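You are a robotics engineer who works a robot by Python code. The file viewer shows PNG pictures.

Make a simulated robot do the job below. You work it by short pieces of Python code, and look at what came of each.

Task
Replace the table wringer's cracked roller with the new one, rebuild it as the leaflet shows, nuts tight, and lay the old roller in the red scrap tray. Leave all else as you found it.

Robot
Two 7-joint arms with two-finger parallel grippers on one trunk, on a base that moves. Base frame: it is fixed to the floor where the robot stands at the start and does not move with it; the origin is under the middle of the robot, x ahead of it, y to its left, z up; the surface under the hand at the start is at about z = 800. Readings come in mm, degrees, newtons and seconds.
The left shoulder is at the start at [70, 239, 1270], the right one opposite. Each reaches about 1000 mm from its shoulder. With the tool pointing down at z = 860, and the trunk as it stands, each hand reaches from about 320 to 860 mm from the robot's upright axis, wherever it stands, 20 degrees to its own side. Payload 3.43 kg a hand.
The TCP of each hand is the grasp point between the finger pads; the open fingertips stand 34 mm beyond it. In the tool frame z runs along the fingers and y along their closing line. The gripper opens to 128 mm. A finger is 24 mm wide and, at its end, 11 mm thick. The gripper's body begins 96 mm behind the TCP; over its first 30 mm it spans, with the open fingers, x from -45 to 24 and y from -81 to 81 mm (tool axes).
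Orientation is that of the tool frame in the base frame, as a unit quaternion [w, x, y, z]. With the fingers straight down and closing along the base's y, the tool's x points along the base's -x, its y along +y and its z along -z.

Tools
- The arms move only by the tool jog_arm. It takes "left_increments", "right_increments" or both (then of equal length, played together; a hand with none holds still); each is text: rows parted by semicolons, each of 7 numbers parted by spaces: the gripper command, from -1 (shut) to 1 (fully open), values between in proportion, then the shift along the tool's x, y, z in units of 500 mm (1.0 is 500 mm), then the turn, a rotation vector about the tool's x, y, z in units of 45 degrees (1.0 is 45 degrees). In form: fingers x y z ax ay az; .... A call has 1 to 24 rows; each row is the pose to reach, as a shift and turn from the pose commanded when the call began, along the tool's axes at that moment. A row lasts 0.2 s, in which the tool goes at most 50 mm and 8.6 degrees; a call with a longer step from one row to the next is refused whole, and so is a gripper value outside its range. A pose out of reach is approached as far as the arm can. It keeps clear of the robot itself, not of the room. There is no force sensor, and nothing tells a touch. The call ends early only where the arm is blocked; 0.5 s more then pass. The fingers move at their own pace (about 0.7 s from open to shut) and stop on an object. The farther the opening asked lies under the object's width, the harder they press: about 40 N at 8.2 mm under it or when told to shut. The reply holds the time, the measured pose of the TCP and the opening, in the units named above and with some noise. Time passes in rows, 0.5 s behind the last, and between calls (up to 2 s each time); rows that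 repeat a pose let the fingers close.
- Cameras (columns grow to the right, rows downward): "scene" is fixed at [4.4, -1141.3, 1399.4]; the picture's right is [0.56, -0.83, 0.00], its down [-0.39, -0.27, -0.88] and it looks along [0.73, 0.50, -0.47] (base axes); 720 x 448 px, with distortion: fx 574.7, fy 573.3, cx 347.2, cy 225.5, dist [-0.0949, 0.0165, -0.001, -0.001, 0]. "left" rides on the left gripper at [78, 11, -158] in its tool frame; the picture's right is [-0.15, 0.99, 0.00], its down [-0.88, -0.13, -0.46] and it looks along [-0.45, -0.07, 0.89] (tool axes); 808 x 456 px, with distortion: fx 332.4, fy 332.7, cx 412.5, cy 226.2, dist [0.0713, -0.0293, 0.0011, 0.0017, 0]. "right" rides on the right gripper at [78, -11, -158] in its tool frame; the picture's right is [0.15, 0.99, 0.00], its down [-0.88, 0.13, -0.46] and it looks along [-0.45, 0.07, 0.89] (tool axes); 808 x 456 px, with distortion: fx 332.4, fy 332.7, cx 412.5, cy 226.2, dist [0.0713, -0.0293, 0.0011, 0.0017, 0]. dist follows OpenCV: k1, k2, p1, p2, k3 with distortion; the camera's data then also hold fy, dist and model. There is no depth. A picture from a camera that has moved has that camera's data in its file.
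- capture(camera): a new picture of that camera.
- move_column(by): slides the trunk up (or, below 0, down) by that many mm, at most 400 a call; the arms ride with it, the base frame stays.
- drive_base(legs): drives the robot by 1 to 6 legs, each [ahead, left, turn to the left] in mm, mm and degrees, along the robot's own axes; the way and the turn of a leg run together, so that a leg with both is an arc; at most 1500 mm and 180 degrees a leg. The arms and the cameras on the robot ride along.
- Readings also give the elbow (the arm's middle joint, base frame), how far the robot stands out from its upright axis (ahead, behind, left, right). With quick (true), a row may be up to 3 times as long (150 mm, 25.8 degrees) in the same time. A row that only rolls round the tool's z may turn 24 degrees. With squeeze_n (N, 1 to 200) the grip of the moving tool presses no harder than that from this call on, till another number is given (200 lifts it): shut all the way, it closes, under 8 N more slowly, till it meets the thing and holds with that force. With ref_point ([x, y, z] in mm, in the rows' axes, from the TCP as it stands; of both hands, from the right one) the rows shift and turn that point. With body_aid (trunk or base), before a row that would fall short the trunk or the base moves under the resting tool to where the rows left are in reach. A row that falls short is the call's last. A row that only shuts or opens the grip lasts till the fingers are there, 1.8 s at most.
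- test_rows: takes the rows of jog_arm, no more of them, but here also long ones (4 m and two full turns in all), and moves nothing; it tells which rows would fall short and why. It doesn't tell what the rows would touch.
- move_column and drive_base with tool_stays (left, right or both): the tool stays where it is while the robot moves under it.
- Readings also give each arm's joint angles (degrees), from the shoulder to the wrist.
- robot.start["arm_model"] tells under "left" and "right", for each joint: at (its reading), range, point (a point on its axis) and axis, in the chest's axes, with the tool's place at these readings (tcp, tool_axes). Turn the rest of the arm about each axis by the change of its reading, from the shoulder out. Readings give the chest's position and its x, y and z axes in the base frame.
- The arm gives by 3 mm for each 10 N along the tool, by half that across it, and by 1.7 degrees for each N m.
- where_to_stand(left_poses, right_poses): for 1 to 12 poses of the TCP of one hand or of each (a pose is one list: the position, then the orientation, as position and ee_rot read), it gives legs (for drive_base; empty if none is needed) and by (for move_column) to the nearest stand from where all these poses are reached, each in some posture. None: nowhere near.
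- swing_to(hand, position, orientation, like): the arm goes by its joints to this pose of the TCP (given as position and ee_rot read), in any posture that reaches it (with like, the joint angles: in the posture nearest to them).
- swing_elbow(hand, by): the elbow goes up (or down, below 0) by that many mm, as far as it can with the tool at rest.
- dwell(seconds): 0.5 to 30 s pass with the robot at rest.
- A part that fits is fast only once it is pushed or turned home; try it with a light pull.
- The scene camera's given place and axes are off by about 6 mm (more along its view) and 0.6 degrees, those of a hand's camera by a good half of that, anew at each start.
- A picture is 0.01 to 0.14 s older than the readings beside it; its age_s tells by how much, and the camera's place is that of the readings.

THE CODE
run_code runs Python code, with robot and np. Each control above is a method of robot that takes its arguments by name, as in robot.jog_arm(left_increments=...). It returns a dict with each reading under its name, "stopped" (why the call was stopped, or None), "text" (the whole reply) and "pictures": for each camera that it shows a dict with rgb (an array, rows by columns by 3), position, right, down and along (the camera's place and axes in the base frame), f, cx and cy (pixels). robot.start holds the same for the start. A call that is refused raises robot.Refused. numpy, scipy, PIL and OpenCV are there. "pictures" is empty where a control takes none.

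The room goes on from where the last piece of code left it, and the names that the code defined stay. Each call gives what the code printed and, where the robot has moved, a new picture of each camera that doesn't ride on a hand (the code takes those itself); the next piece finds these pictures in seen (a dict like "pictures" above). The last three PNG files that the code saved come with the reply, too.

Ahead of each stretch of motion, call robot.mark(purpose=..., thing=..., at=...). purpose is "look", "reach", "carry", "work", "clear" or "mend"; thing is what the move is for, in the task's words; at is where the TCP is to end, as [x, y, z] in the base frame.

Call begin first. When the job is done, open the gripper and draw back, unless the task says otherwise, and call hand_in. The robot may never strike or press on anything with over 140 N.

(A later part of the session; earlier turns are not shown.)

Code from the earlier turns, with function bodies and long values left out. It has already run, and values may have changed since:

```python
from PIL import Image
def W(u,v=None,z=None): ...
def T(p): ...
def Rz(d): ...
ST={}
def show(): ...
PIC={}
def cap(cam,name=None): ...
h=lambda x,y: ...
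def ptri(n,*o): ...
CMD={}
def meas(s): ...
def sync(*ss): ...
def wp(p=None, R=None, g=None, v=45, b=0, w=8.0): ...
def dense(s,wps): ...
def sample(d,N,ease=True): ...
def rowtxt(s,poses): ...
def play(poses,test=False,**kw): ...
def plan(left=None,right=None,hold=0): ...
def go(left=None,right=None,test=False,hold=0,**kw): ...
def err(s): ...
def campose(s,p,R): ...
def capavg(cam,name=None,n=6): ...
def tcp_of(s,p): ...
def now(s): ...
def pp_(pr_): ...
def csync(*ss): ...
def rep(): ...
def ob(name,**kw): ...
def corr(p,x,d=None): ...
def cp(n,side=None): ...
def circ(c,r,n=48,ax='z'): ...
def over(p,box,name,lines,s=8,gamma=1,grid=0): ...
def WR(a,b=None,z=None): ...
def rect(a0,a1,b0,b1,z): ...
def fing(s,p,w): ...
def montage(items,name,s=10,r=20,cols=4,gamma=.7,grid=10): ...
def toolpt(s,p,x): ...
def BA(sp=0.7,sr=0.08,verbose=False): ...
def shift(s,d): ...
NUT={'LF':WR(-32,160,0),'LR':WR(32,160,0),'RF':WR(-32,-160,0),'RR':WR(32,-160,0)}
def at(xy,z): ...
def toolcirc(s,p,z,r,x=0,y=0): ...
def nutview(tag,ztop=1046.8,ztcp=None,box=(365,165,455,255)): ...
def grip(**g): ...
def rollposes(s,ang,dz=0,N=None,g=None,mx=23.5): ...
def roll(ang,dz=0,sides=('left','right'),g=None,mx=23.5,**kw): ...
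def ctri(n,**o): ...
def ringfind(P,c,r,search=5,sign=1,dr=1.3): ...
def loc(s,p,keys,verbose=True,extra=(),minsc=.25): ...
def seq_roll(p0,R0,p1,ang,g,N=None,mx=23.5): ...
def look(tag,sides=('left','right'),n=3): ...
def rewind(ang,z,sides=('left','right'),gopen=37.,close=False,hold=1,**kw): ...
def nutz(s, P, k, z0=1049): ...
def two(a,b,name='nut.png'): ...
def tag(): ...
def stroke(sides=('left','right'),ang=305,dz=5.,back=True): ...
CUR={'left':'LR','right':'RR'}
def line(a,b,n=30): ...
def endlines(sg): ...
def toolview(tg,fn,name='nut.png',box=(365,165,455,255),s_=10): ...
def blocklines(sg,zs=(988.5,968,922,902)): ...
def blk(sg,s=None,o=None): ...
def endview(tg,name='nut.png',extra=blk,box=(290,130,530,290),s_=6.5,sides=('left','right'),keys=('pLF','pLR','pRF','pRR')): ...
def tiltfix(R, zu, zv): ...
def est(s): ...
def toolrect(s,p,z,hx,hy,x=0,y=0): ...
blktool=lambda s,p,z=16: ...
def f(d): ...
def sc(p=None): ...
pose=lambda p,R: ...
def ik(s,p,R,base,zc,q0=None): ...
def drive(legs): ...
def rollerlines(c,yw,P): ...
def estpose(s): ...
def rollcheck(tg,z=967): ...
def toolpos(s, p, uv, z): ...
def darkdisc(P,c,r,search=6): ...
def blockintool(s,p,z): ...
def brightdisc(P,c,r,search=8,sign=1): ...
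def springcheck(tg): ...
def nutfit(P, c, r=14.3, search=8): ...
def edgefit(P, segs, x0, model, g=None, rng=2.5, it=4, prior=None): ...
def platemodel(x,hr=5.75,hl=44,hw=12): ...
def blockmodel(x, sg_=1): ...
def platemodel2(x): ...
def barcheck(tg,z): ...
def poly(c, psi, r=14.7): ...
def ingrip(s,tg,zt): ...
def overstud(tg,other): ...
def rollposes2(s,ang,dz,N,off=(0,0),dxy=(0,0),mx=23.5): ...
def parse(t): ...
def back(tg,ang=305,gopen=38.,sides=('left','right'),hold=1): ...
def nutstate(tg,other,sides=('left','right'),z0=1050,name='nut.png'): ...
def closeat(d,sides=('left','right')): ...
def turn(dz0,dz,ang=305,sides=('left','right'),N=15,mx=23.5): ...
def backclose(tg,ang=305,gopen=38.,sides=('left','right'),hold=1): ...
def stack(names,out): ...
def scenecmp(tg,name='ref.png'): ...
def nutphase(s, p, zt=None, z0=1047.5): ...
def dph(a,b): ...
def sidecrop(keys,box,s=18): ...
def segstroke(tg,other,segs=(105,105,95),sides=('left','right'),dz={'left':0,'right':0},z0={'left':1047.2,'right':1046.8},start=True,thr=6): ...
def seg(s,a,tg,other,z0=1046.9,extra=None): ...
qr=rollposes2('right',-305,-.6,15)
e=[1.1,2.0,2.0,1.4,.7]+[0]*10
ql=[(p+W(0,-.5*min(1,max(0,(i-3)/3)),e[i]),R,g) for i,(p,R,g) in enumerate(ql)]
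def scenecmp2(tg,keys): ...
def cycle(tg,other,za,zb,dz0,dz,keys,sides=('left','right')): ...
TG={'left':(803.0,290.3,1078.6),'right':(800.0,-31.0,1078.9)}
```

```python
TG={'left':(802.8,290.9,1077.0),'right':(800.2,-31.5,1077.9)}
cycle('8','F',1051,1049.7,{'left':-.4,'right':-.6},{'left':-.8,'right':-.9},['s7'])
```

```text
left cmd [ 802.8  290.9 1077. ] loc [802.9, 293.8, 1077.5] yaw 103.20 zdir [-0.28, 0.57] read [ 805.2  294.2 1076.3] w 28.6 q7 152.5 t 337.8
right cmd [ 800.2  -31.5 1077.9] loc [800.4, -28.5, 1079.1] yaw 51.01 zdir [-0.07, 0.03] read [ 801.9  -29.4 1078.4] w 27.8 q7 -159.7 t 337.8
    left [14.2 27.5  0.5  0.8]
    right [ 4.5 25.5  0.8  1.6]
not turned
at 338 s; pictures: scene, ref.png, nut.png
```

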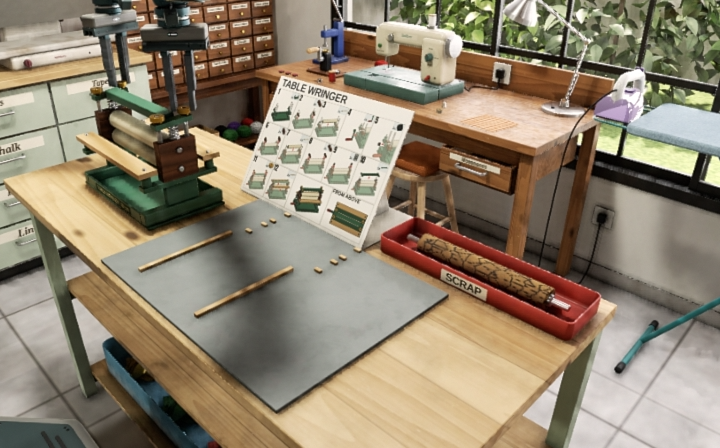

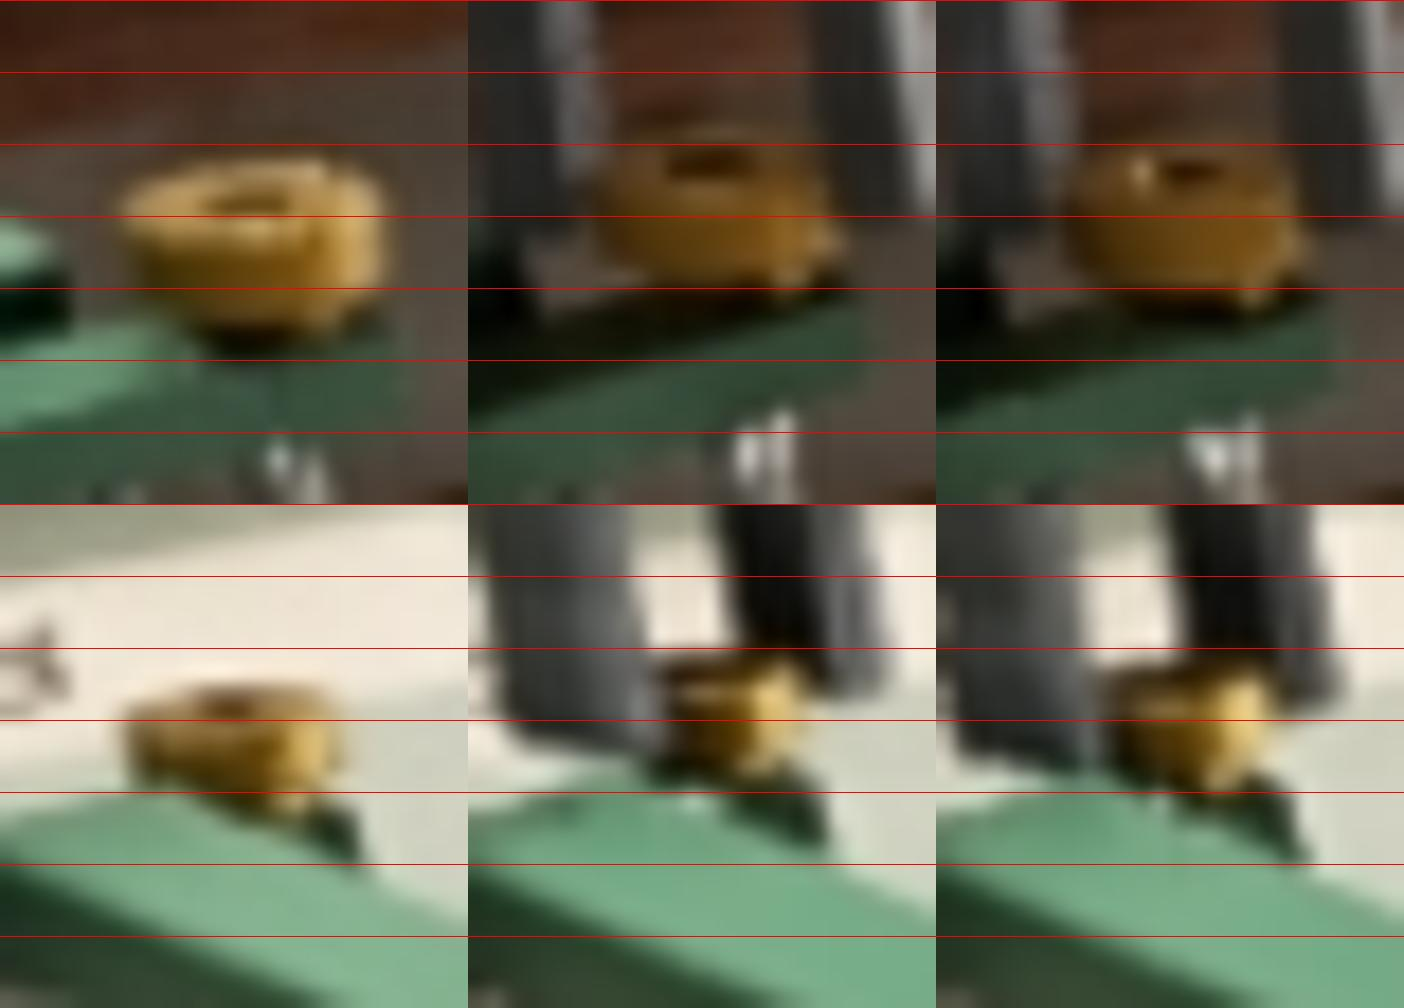

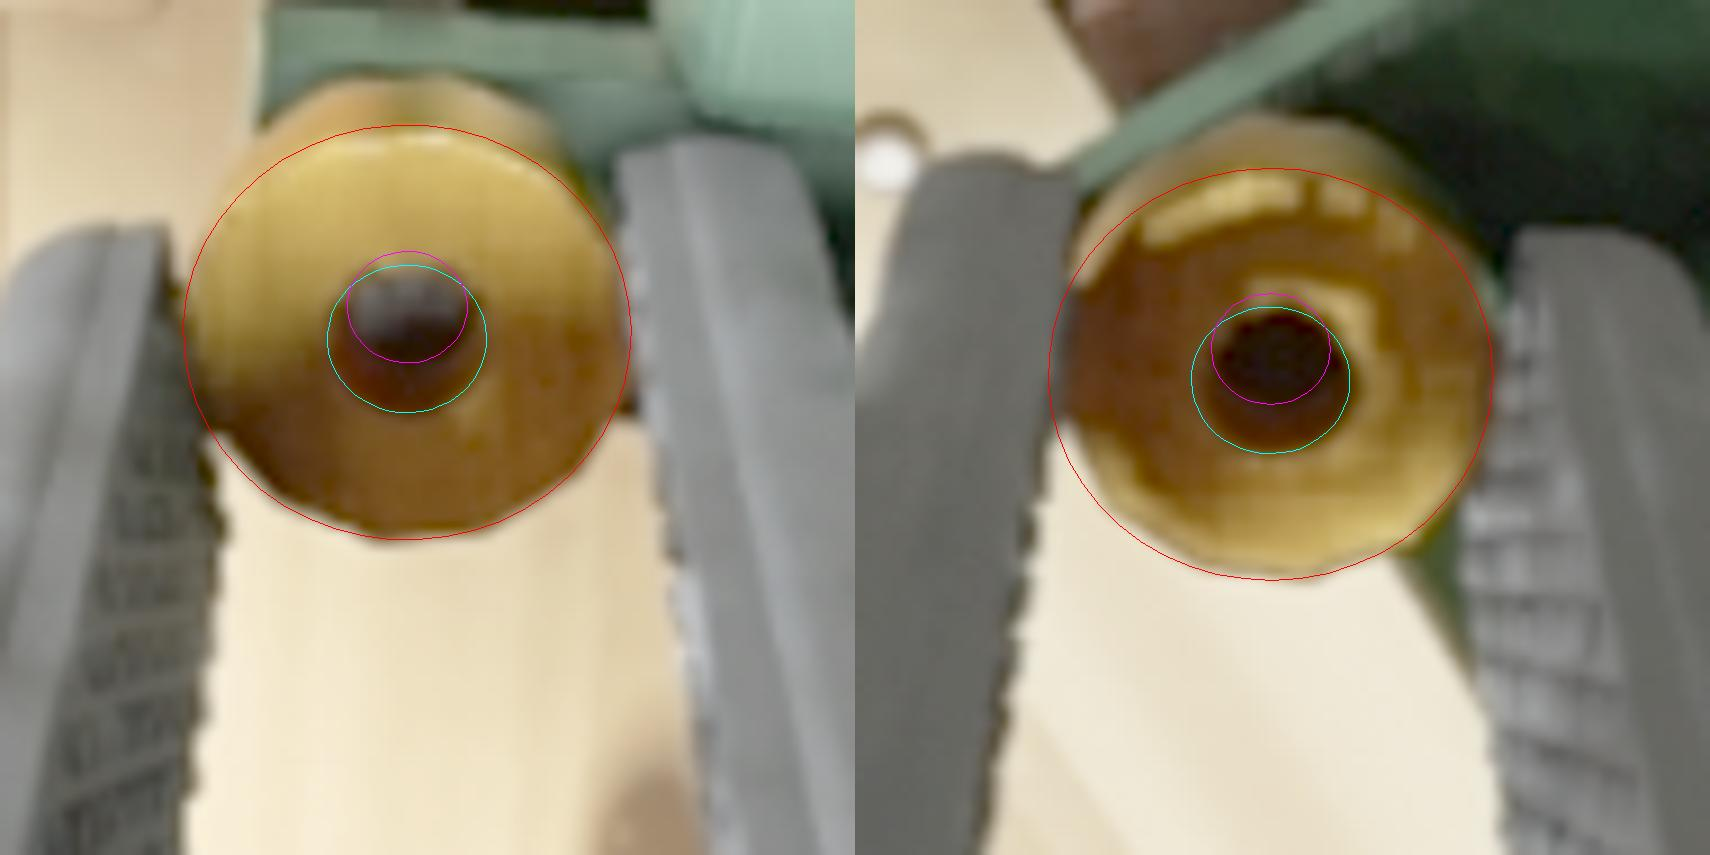

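```python
robot.mark(purpose='mend',thing='left rear nut',at=W(*at(NUT['LR'],1079.5)).tolist())
p,R=CMD['left']; p2=W(803.0,290.2,1078.6)
play({'left':[(p,R,36.),(p2,R,36.),(p2,R,36.),(p2,R,0.)]})
a=nutstate('8c','F',z0=1050.5)
for s in a: print('   ',s,np.round(nutphase(s,PIC[s[0]+'8c'],z0=1050.5),2))
```

```text
left cmd [ 803.   290.2 1078.6] loc [802.8, 293.3, 1077.7] yaw 103.31 zdir [0.01, 0.63] read [ 803.8  293.5 1076.2] w 28.6 q7 152.9 t 339.2
right cmd [ 800.2  -31.5 1077.9] loc [800.4, -28.5, 1079.0] yaw 51.01 zdir [-0.05, 0.03] read [ 801.9  -29.4 1078.4] w 27.8 q7 -159.7 t 339.2
    left [15.8 29.1  0.6  0.8]
    right [ 3.2 24.3  1.   1.7]
at 339 s; pictures: scene, nut.png
```

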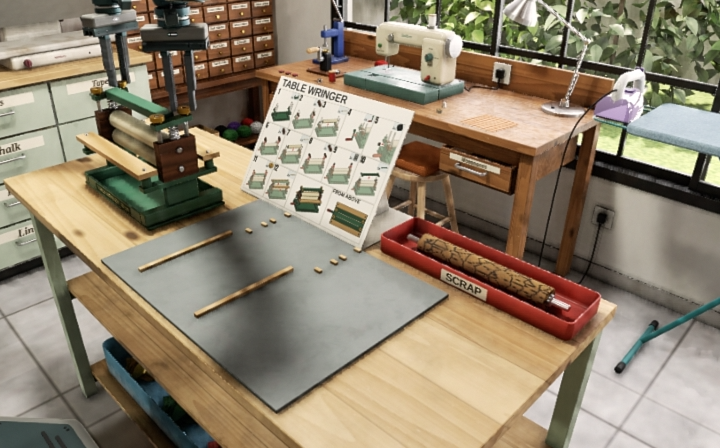

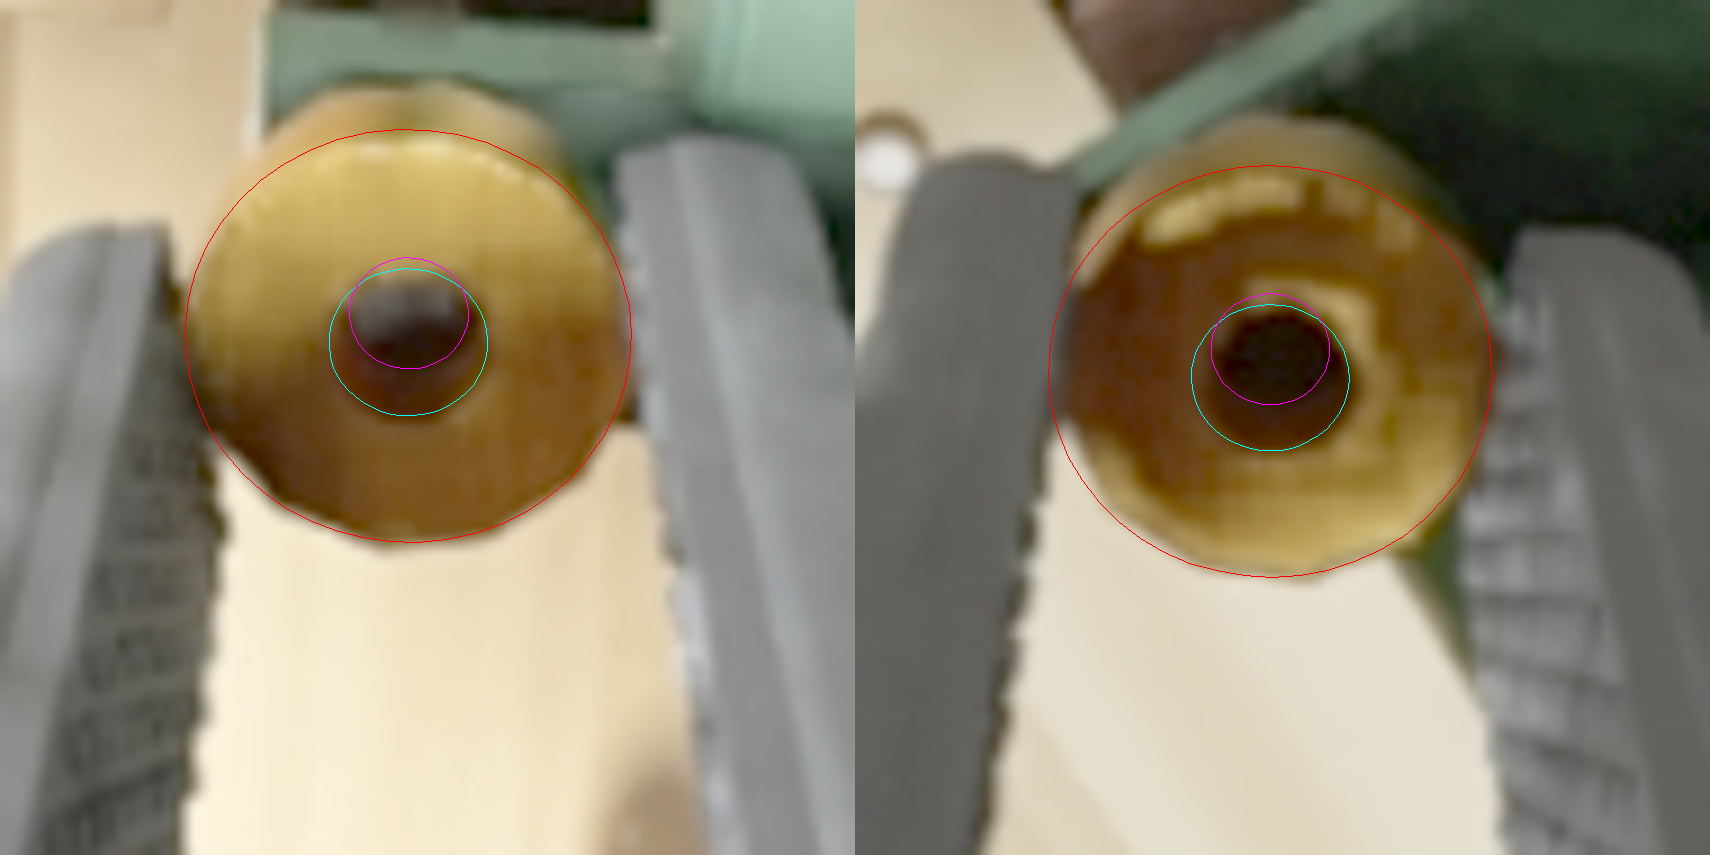

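```python
p,R=CMD['left']; pr,Rr=CMD['right']
ql=[W(803.0,294.5,1078.6),W(803.0,294.0,1081),W(803.0,290.6,1081),W(803.0,290.6,1078.7),W(803.0,290.6,1078.7)]
q2=W(800.1,-31.8,1079.2)
play({'left':[(q,R,36.) for q in ql]+[(ql[-1],R,0.)],'right':[(pr,Rr,0.),(pr,Rr,0.),(pr,Rr,35.),(q2,Rr,35.),(q2,Rr,35.),(q2,Rr,0.)]})
a=nutstate('8d','F',z0=1050.5)
for s in a: print('   ',s,np.round(nutphase(s,PIC[s[0]+'8d'],z0=1050.5),2))
```

```text
left cmd [ 803.   290.6 1078.7] loc [803.6, 289.8, 1079.8] yaw 102.81 zdir [0.02, -0.01] read [ 804.6  289.4 1077.8] w 28.6 q7 152.3 t 340.8
right cmd [ 800.1  -31.8 1079.2] loc [799.7, -29.8, 1080.3] yaw 50.91 zdir [-0.32, 0.07] read [ 800.4  -30.4 1079. ] w 27.6 q7 -159.7 t 340.8
    left [26.2  9.   0.4  1.3]
    right [ 2.  22.9  1.3  1.9]
at 341 s; pictures: scene, nut.png
```

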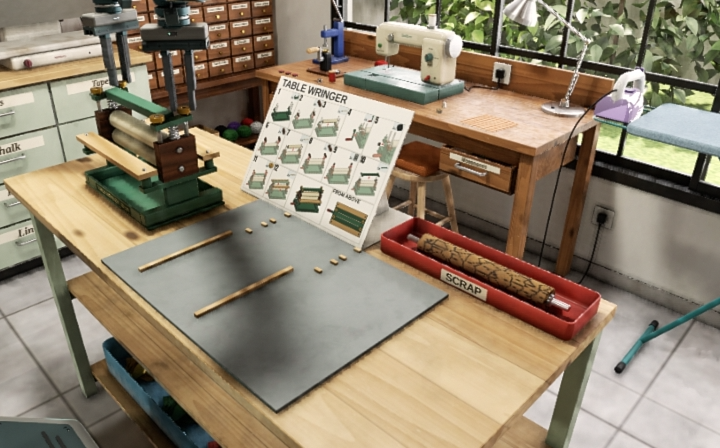

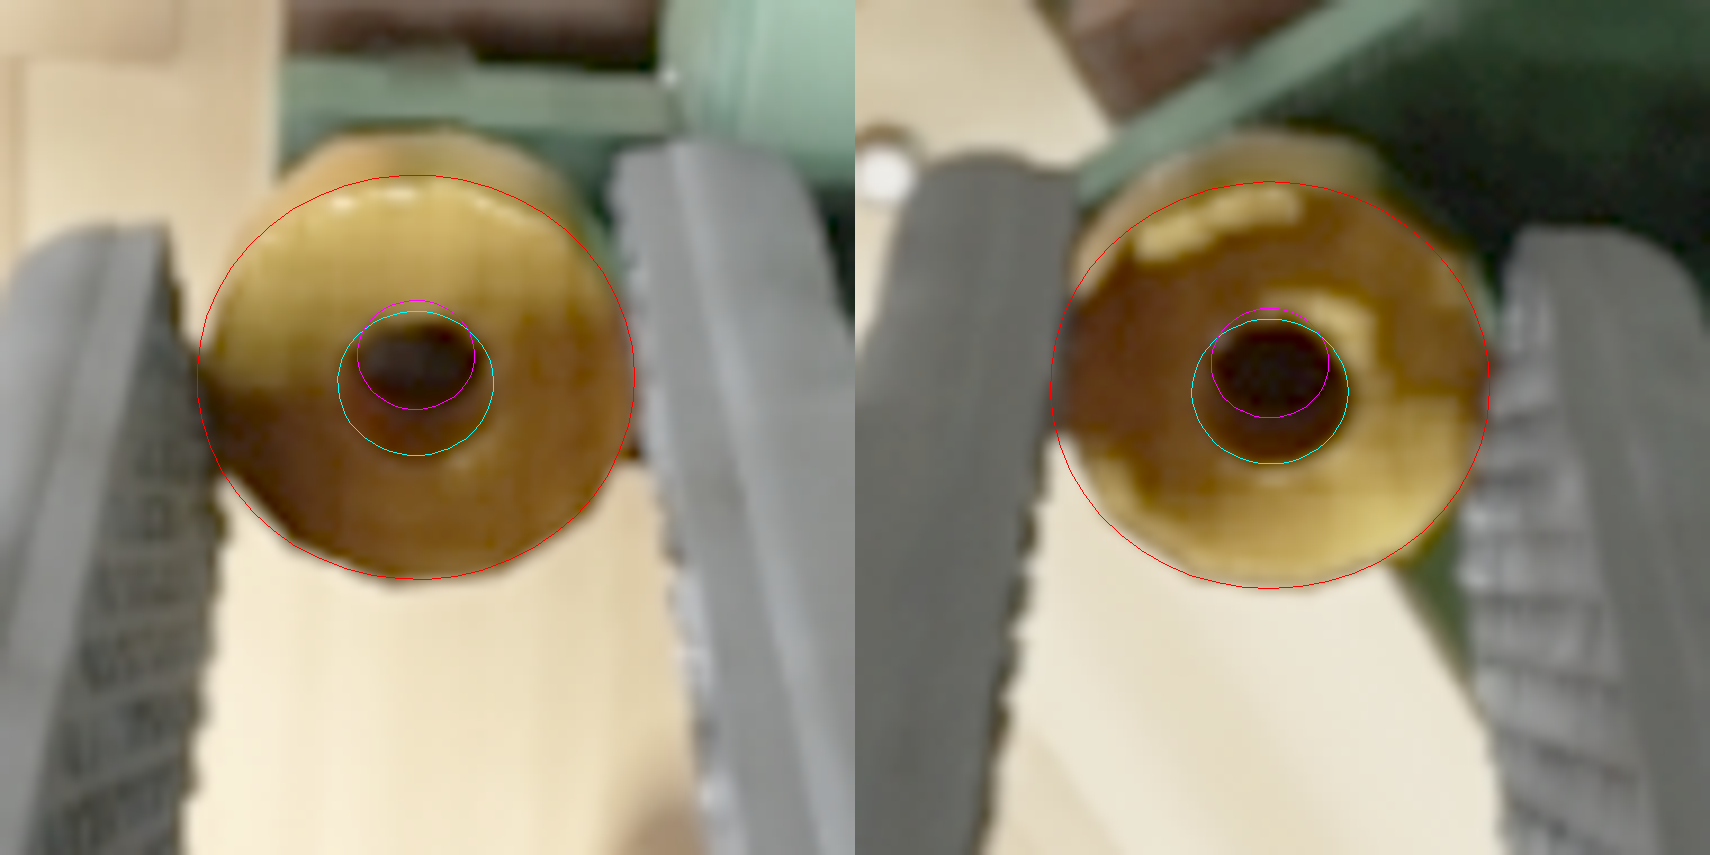

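```python
robot.mark(purpose='work',thing='rear nuts',at=W(*at(NUT['LR'],1078)).tolist())
turn({'left':0,'right':0},{'left':-1.0,'right':-1.1}); b=nutstate('8e','F',z0=1049.5)
for s in b: print('   ',s,np.round(nutphase(s,PIC[s[0]+'8e'],z0=1049.5),2))
def backclose(tg,ang=305,gopen=38.,sides=('left','right'),hold=1,arc=2.0):
    P={}; A=ang if isinstance(ang,dict) else {s:ang for s in sides}; N=int(np.ceil(max(abs(A[s]) for s in sides)/23.5+1))
    for s in sides:
        p,R=CMD[s]; w=np.ones(N); w[0]=w[-1]=.5; f=np.cumsum(w)/w.sum(); p1=W(np.array(tg[s],float))
        q=[(p+(p1-p)*x+W(0,0,arc*min(1,(i+1)/3)),R@Rz(-A[s]*x),gopen) for i,x in enumerate(f)]
        P[s]=[(p,R,gopen)]+q+[(p1,q[-1][1],gopen)]*hold+[(p1,q[-1][1],0.)]
    return play(P)
```

```text
left cmd [ 803.   290.6 1077.7] loc [803.9, 290.0, 1078.5] yaw 158.18 zdir [0.29, 0.1] read [ 806.   289.9 1076.7] w 28.6 q7 -150.3 t 344.4
right cmd [ 800.1  -31.8 1078.1] loc [800.1, -30.9, 1079.6] yaw 106.15 zdir [0.1, 0.04] read [ 800.7  -31.6 1078.8] w 26.9 q7 141.4 t 344.4
    left [1.  9.2 1.6 2.4]
    right [26.  12.2  0.8  1.7]
at 344 s; pictures: scene, nut.png
```

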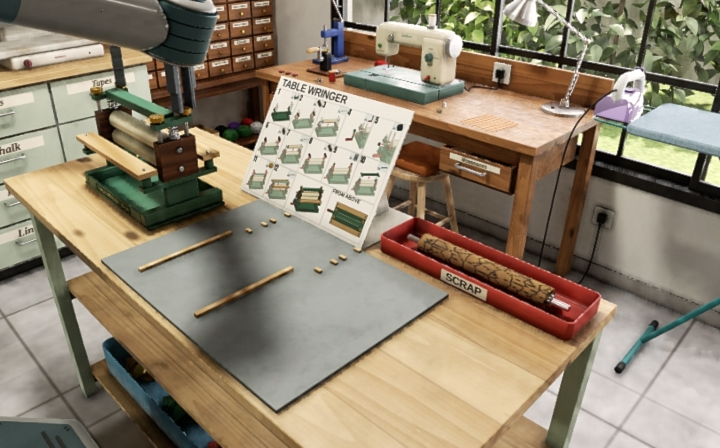

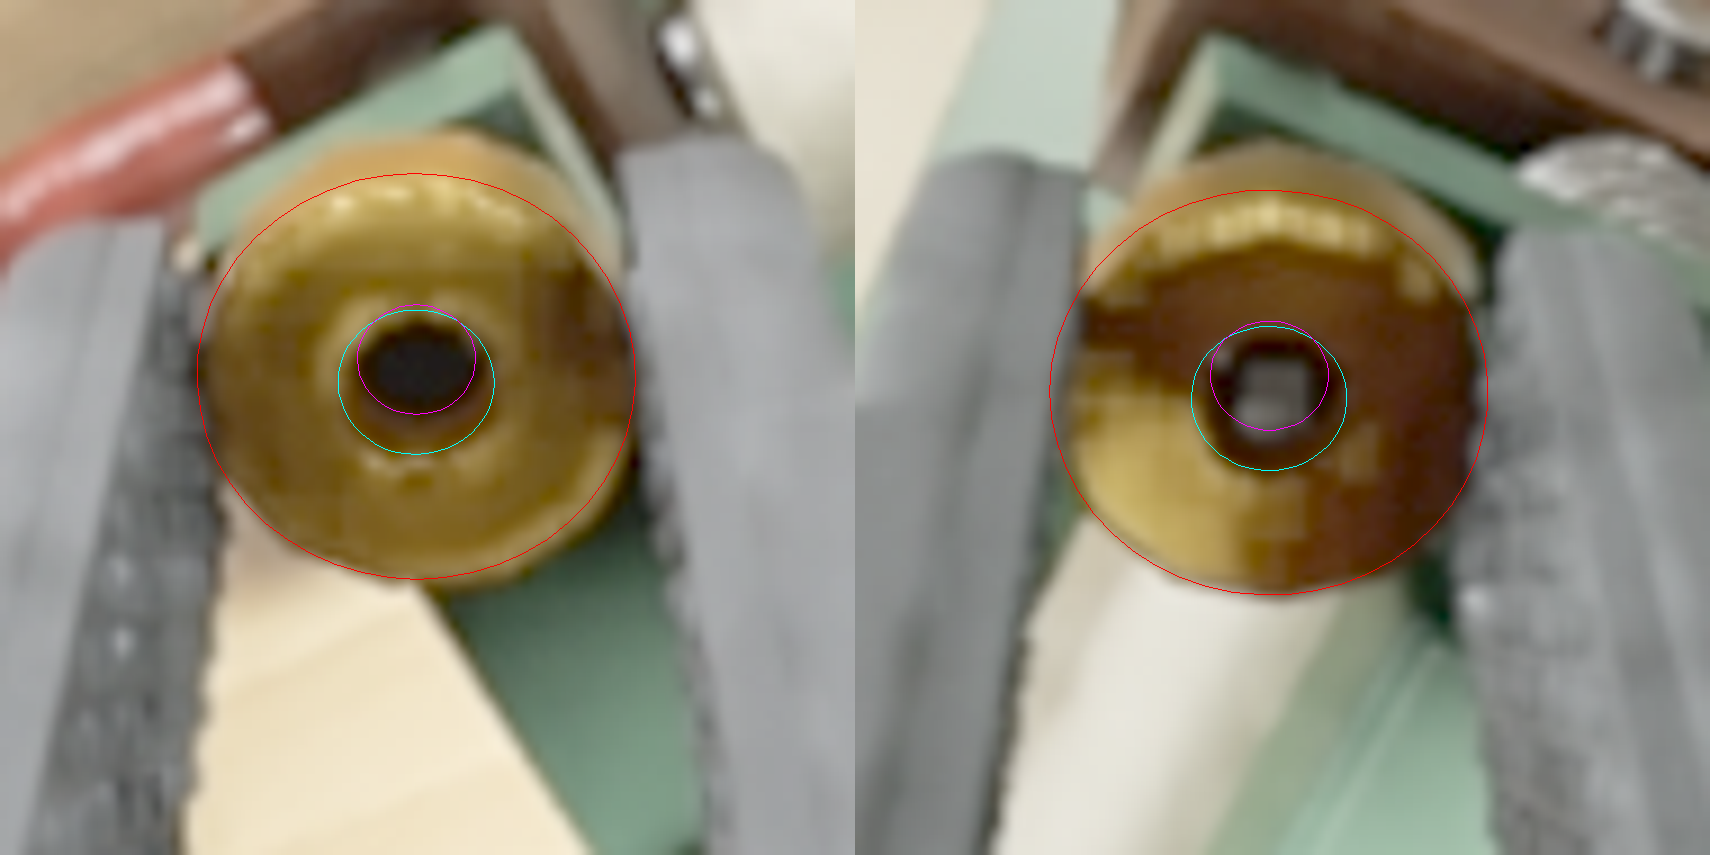

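```python
TG={'left':(803.1,290.8,1078.0),'right':(800.4,-31.4,1078.3)}
cycle('9','F',1049.5,1048.3,{'left':0,'right':0},{'left':-1.0,'right':-1.1},['s7','s8'])
```

```text
left cmd [ 803.1  290.8 1078. ] loc [803.4, 290.1, 1079.8] yaw 102.95 zdir [0.14, -0.0] read [ 805.9  289.7 1078.6] w 28.5 q7 152.6 t 348.8
right cmd [ 800.4  -31.4 1078.3] loc [800.0, -28.8, 1079.2] yaw 50.95 zdir [-0.16, -0.07] read [ 801.   -29.7 1078.7] w 28.3 q7 -159.6 t 348.8
    left [24.8  7.7  0.4  1.4]
    right [22.  12.9  0.9  1.5]
left cmd [ 803.1  290.8 1077. ] loc [803.2, 290.3, 1079.3] yaw 157.96 zdir [0.21, 0.17] read [ 804.6  290.4 1077.5] w 26.7 q7 -150.4 t 352.4
right cmd [ 800.4  -31.4 1077.2] loc [799.7, -29.3, 1078.8] yaw 106.48 zdir [0.12, 0.18] read [ 800.7  -29.1 1078.8] w 28.3 q7 141.0 t 352.4
    left [ 6.5 14.5  2.   2.9]
    right [18.5  5.   0.9  1.8]
at 352 s; pictures: scene, ref.png, nut.png
```

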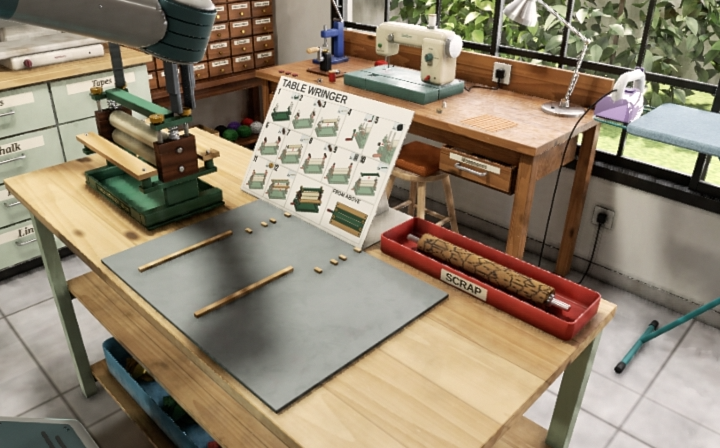

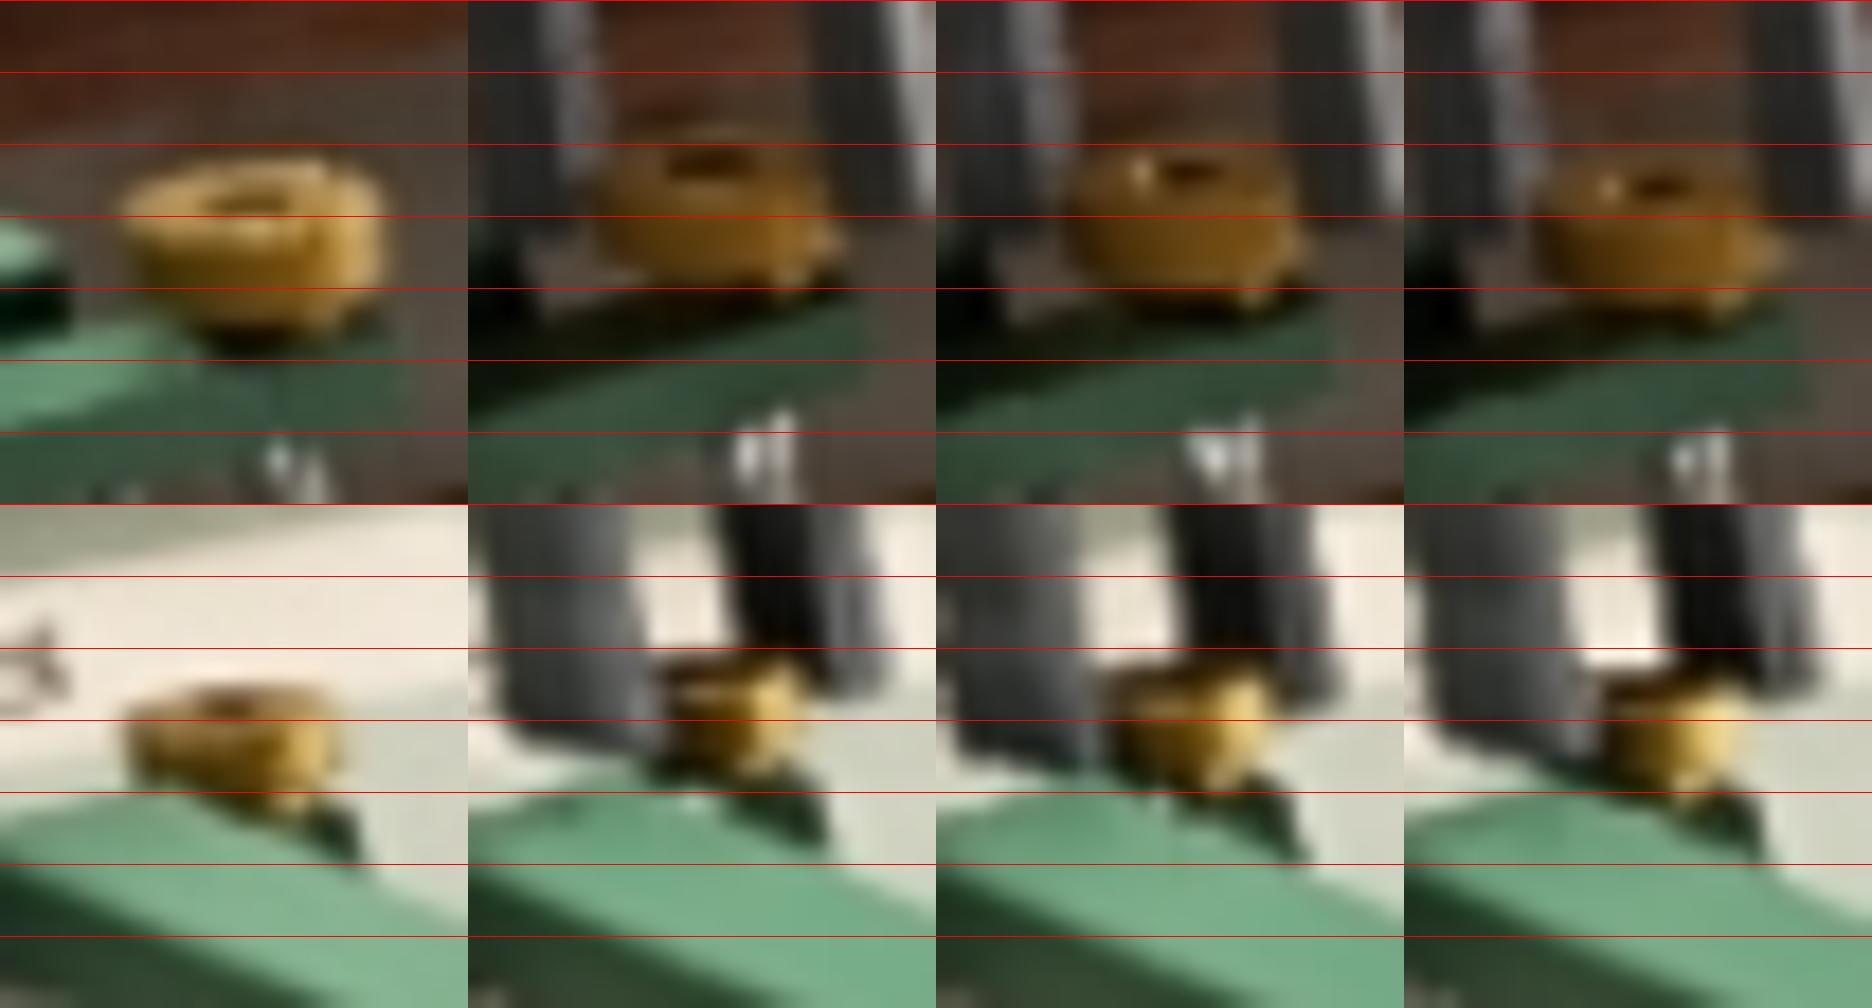

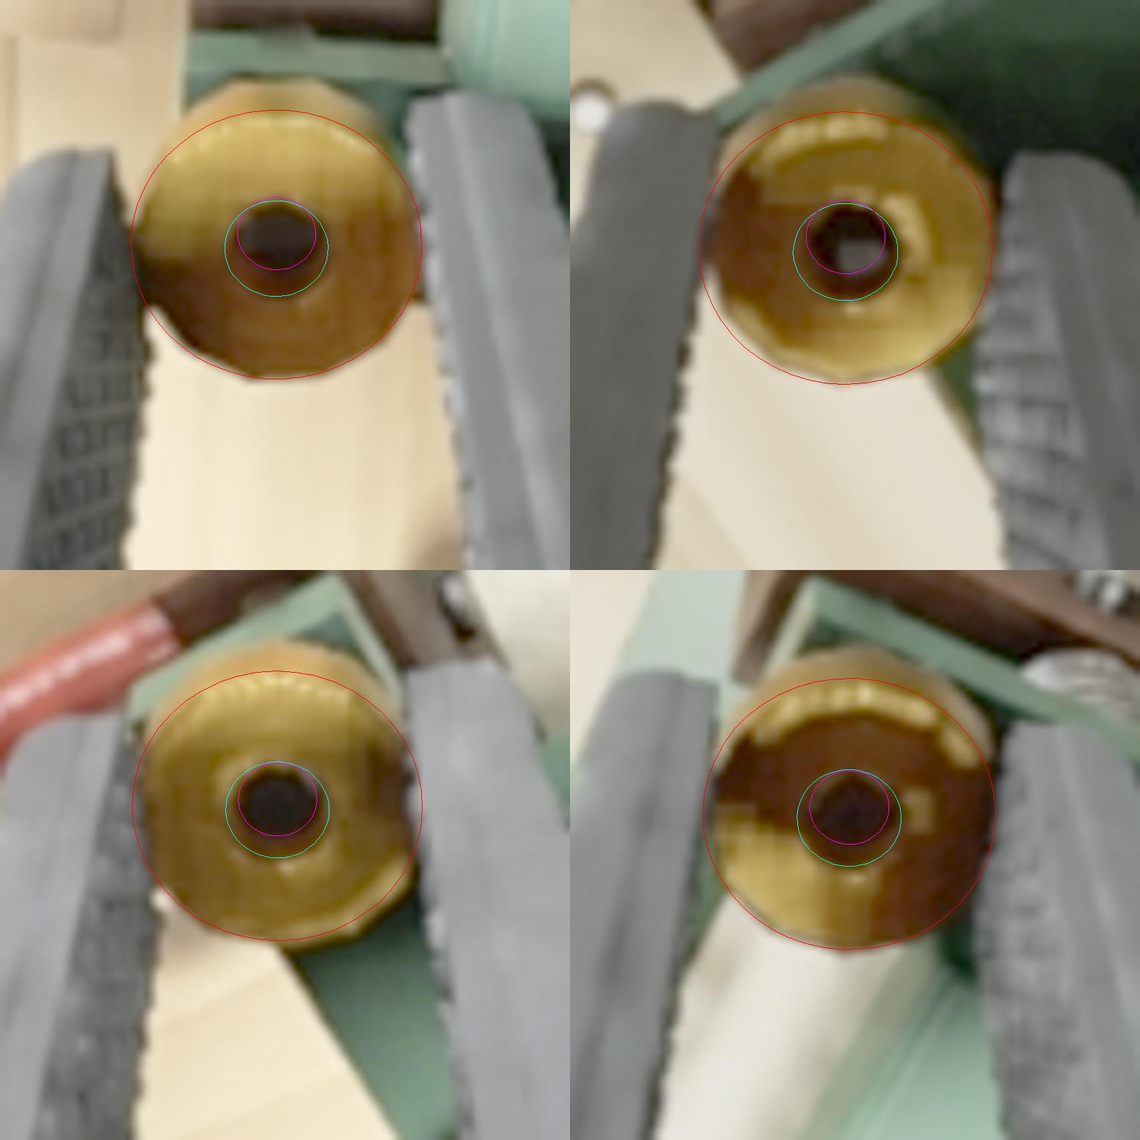

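```python
TG={'left':(803.3,290.8,1076.6),'right':(800.5,-31.6,1077.3)}
cycle('10_','F',1048.2,1047,{'left':0,'right':0},{'left':-.8,'right':-1.0},['s8','s9'])
```

```text
left cmd [ 803.3  290.8 1076.6] loc [803.8, 289.6, 1078.1] yaw 103.00 zdir [-0.01, 0.06] read [ 805.5  290.9 1076.2] w 28.1 q7 152.5 t 356.8
right cmd [ 800.5  -31.6 1077.3] loc [800.4, -28.8, 1078.2] yaw 50.81 zdir [-0.55, -0.05] read [ 801.1  -29.  1078.7] w 28.5 q7 -159.8 t 356.8
    left [ 2.2 15.3  0.6  1.4]
    right [18.   8.8  1.2  1.4]
left cmd [ 803.3  290.8 1075.8] loc [804.0, 290.1, 1077.9] yaw 158.30 zdir [0.3, 0.09] read [ 805.4  290.2 1074.6] w 28.0 q7 -149.9 t 360.4
right cmd [ 800.5  -31.6 1076.3] loc [800.7, -31.8, 1078.0] yaw 106.15 zdir [-0.39, -0.21] read [ 801.9  -32.1 1077.6] w 28.2 q7 140.7 t 360.4
    left [1.5 9.8 1.6 2.2]
    right [ 3.8 19.9  0.8  1.3]
at 362 s; pictures: scene, ref.png, nut.png
```

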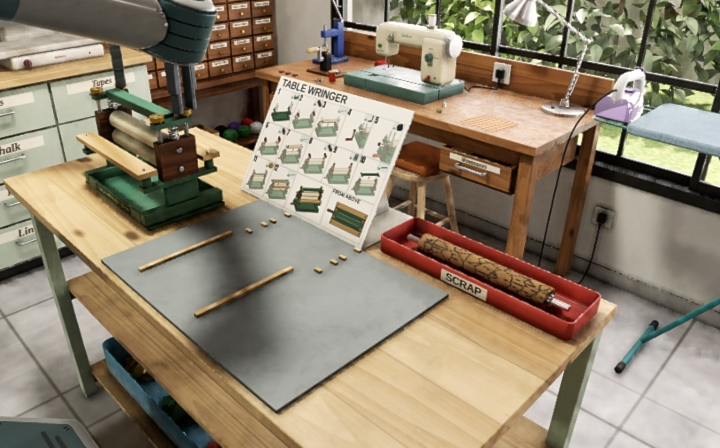

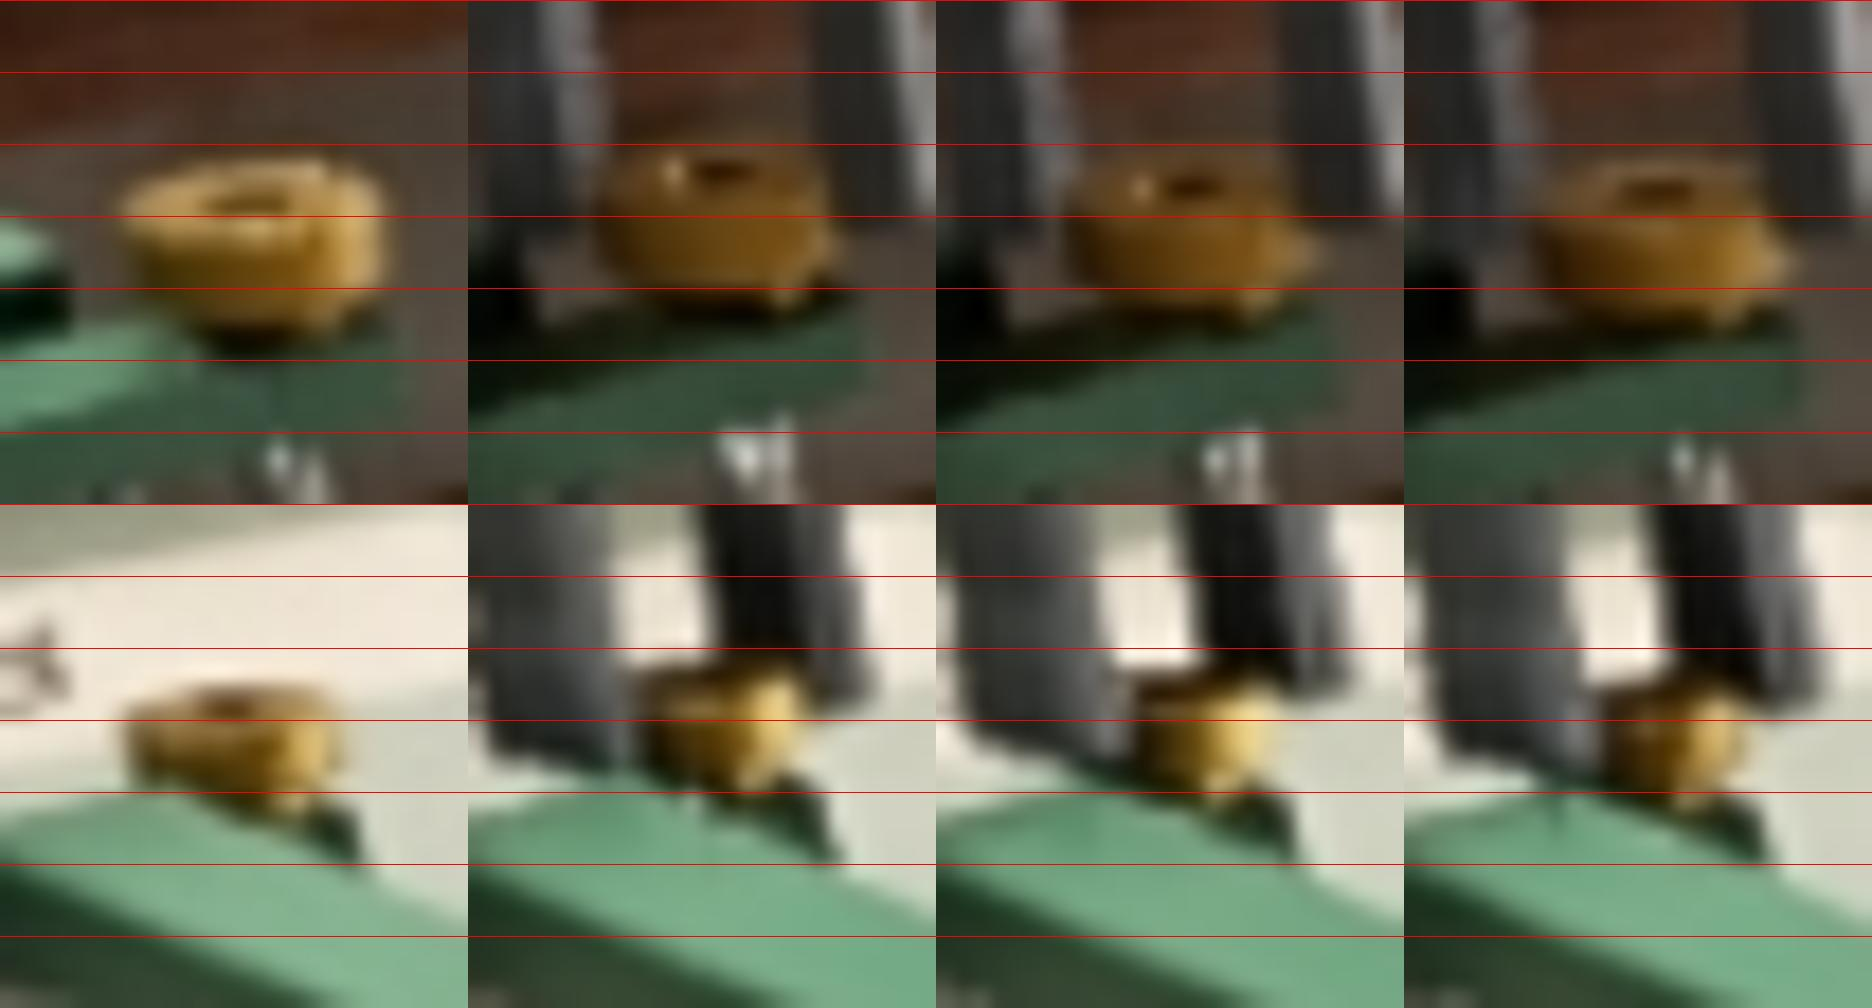

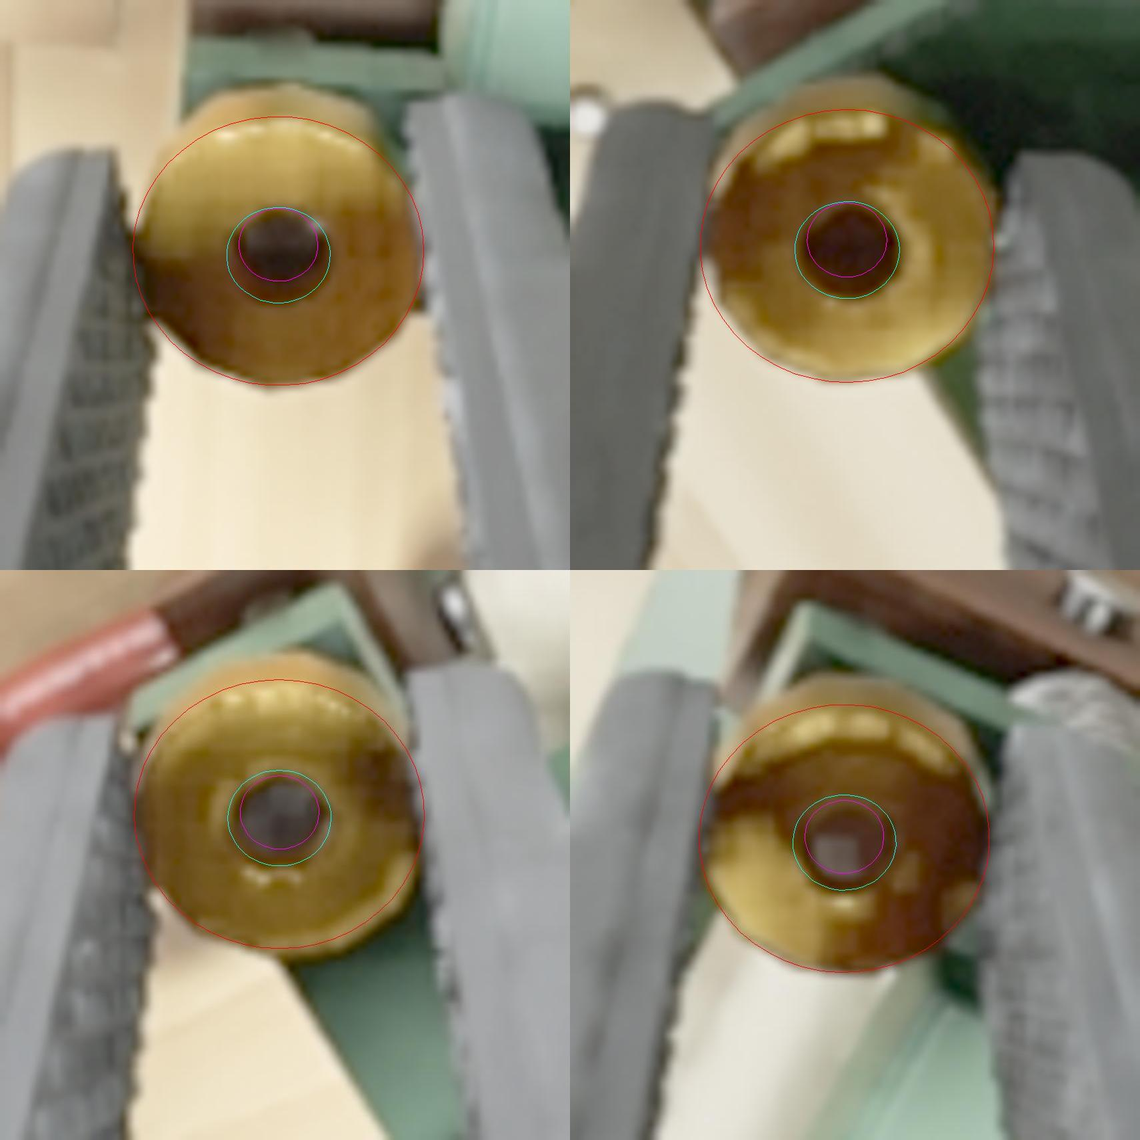

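```python
def backposes(s,tg,ang,N,gopen=38.,arc=2.0):
    p,R=CMD[s]; w=np.ones(N); w[0]=w[-1]=.5; f=np.cumsum(w)/w.sum(); p1=W(np.array(tg,float))
    return [(p,R,gopen)]+[(p+(p1-p)*x+W(0,0,arc*min(1,(i+1)/3)),R@Rz(-ang*x),gopen) for i,x in enumerate(f)]
tl=(803.3,291.0,1076.0); ql=backposes('left',tl,305,14); ql+=[(W(*tl),ql[-1][1],38.)]*2+[(W(*tl),ql[-1][1],0.)]
tr=(800.4,-31.0,1076.5); qr=backposes('right',tr,70,10,arc=0); R=qr[-1][1]
qr+=[(W(tr[0],tr[1],z),R,38.) for z in(1075,1073,1071.5,1071,1071,1071)]+[(W(tr[0],tr[1],1071),R,0.)]
print(len(ql),len(qr))
play({'left':ql,'right':qr})
a=nutstate('11a','F',z0=1047); scenecmp2('11',['s9','s10_'])
for s in a: print('   ',s,np.round(nutphase(s,PIC[s[0]+'11a'],z0=1047),2))
```

```text
18 18
left cmd [ 803.3  291.  1076. ] loc [803.5, 290.0, 1077.4] yaw 102.91 zdir [0.03, 0.1] read [ 805.1  290.  1074.9] w 28.7 q7 152.4 t 365.9
right cmd [ 800.4  -31.  1071. ] loc [801.7, -29.7, 1073.2] yaw 175.68 zdir [0.2, 0.05] read [ 803.1  -30.2 1071. ] w 28.4 q7 73.4 t 365.9
    left [27.5 10.4  0.7  1.4]
    right [19.5 15.2  2.3  2.8]
at 366 s; pictures: scene, nut.png, ref.png
```

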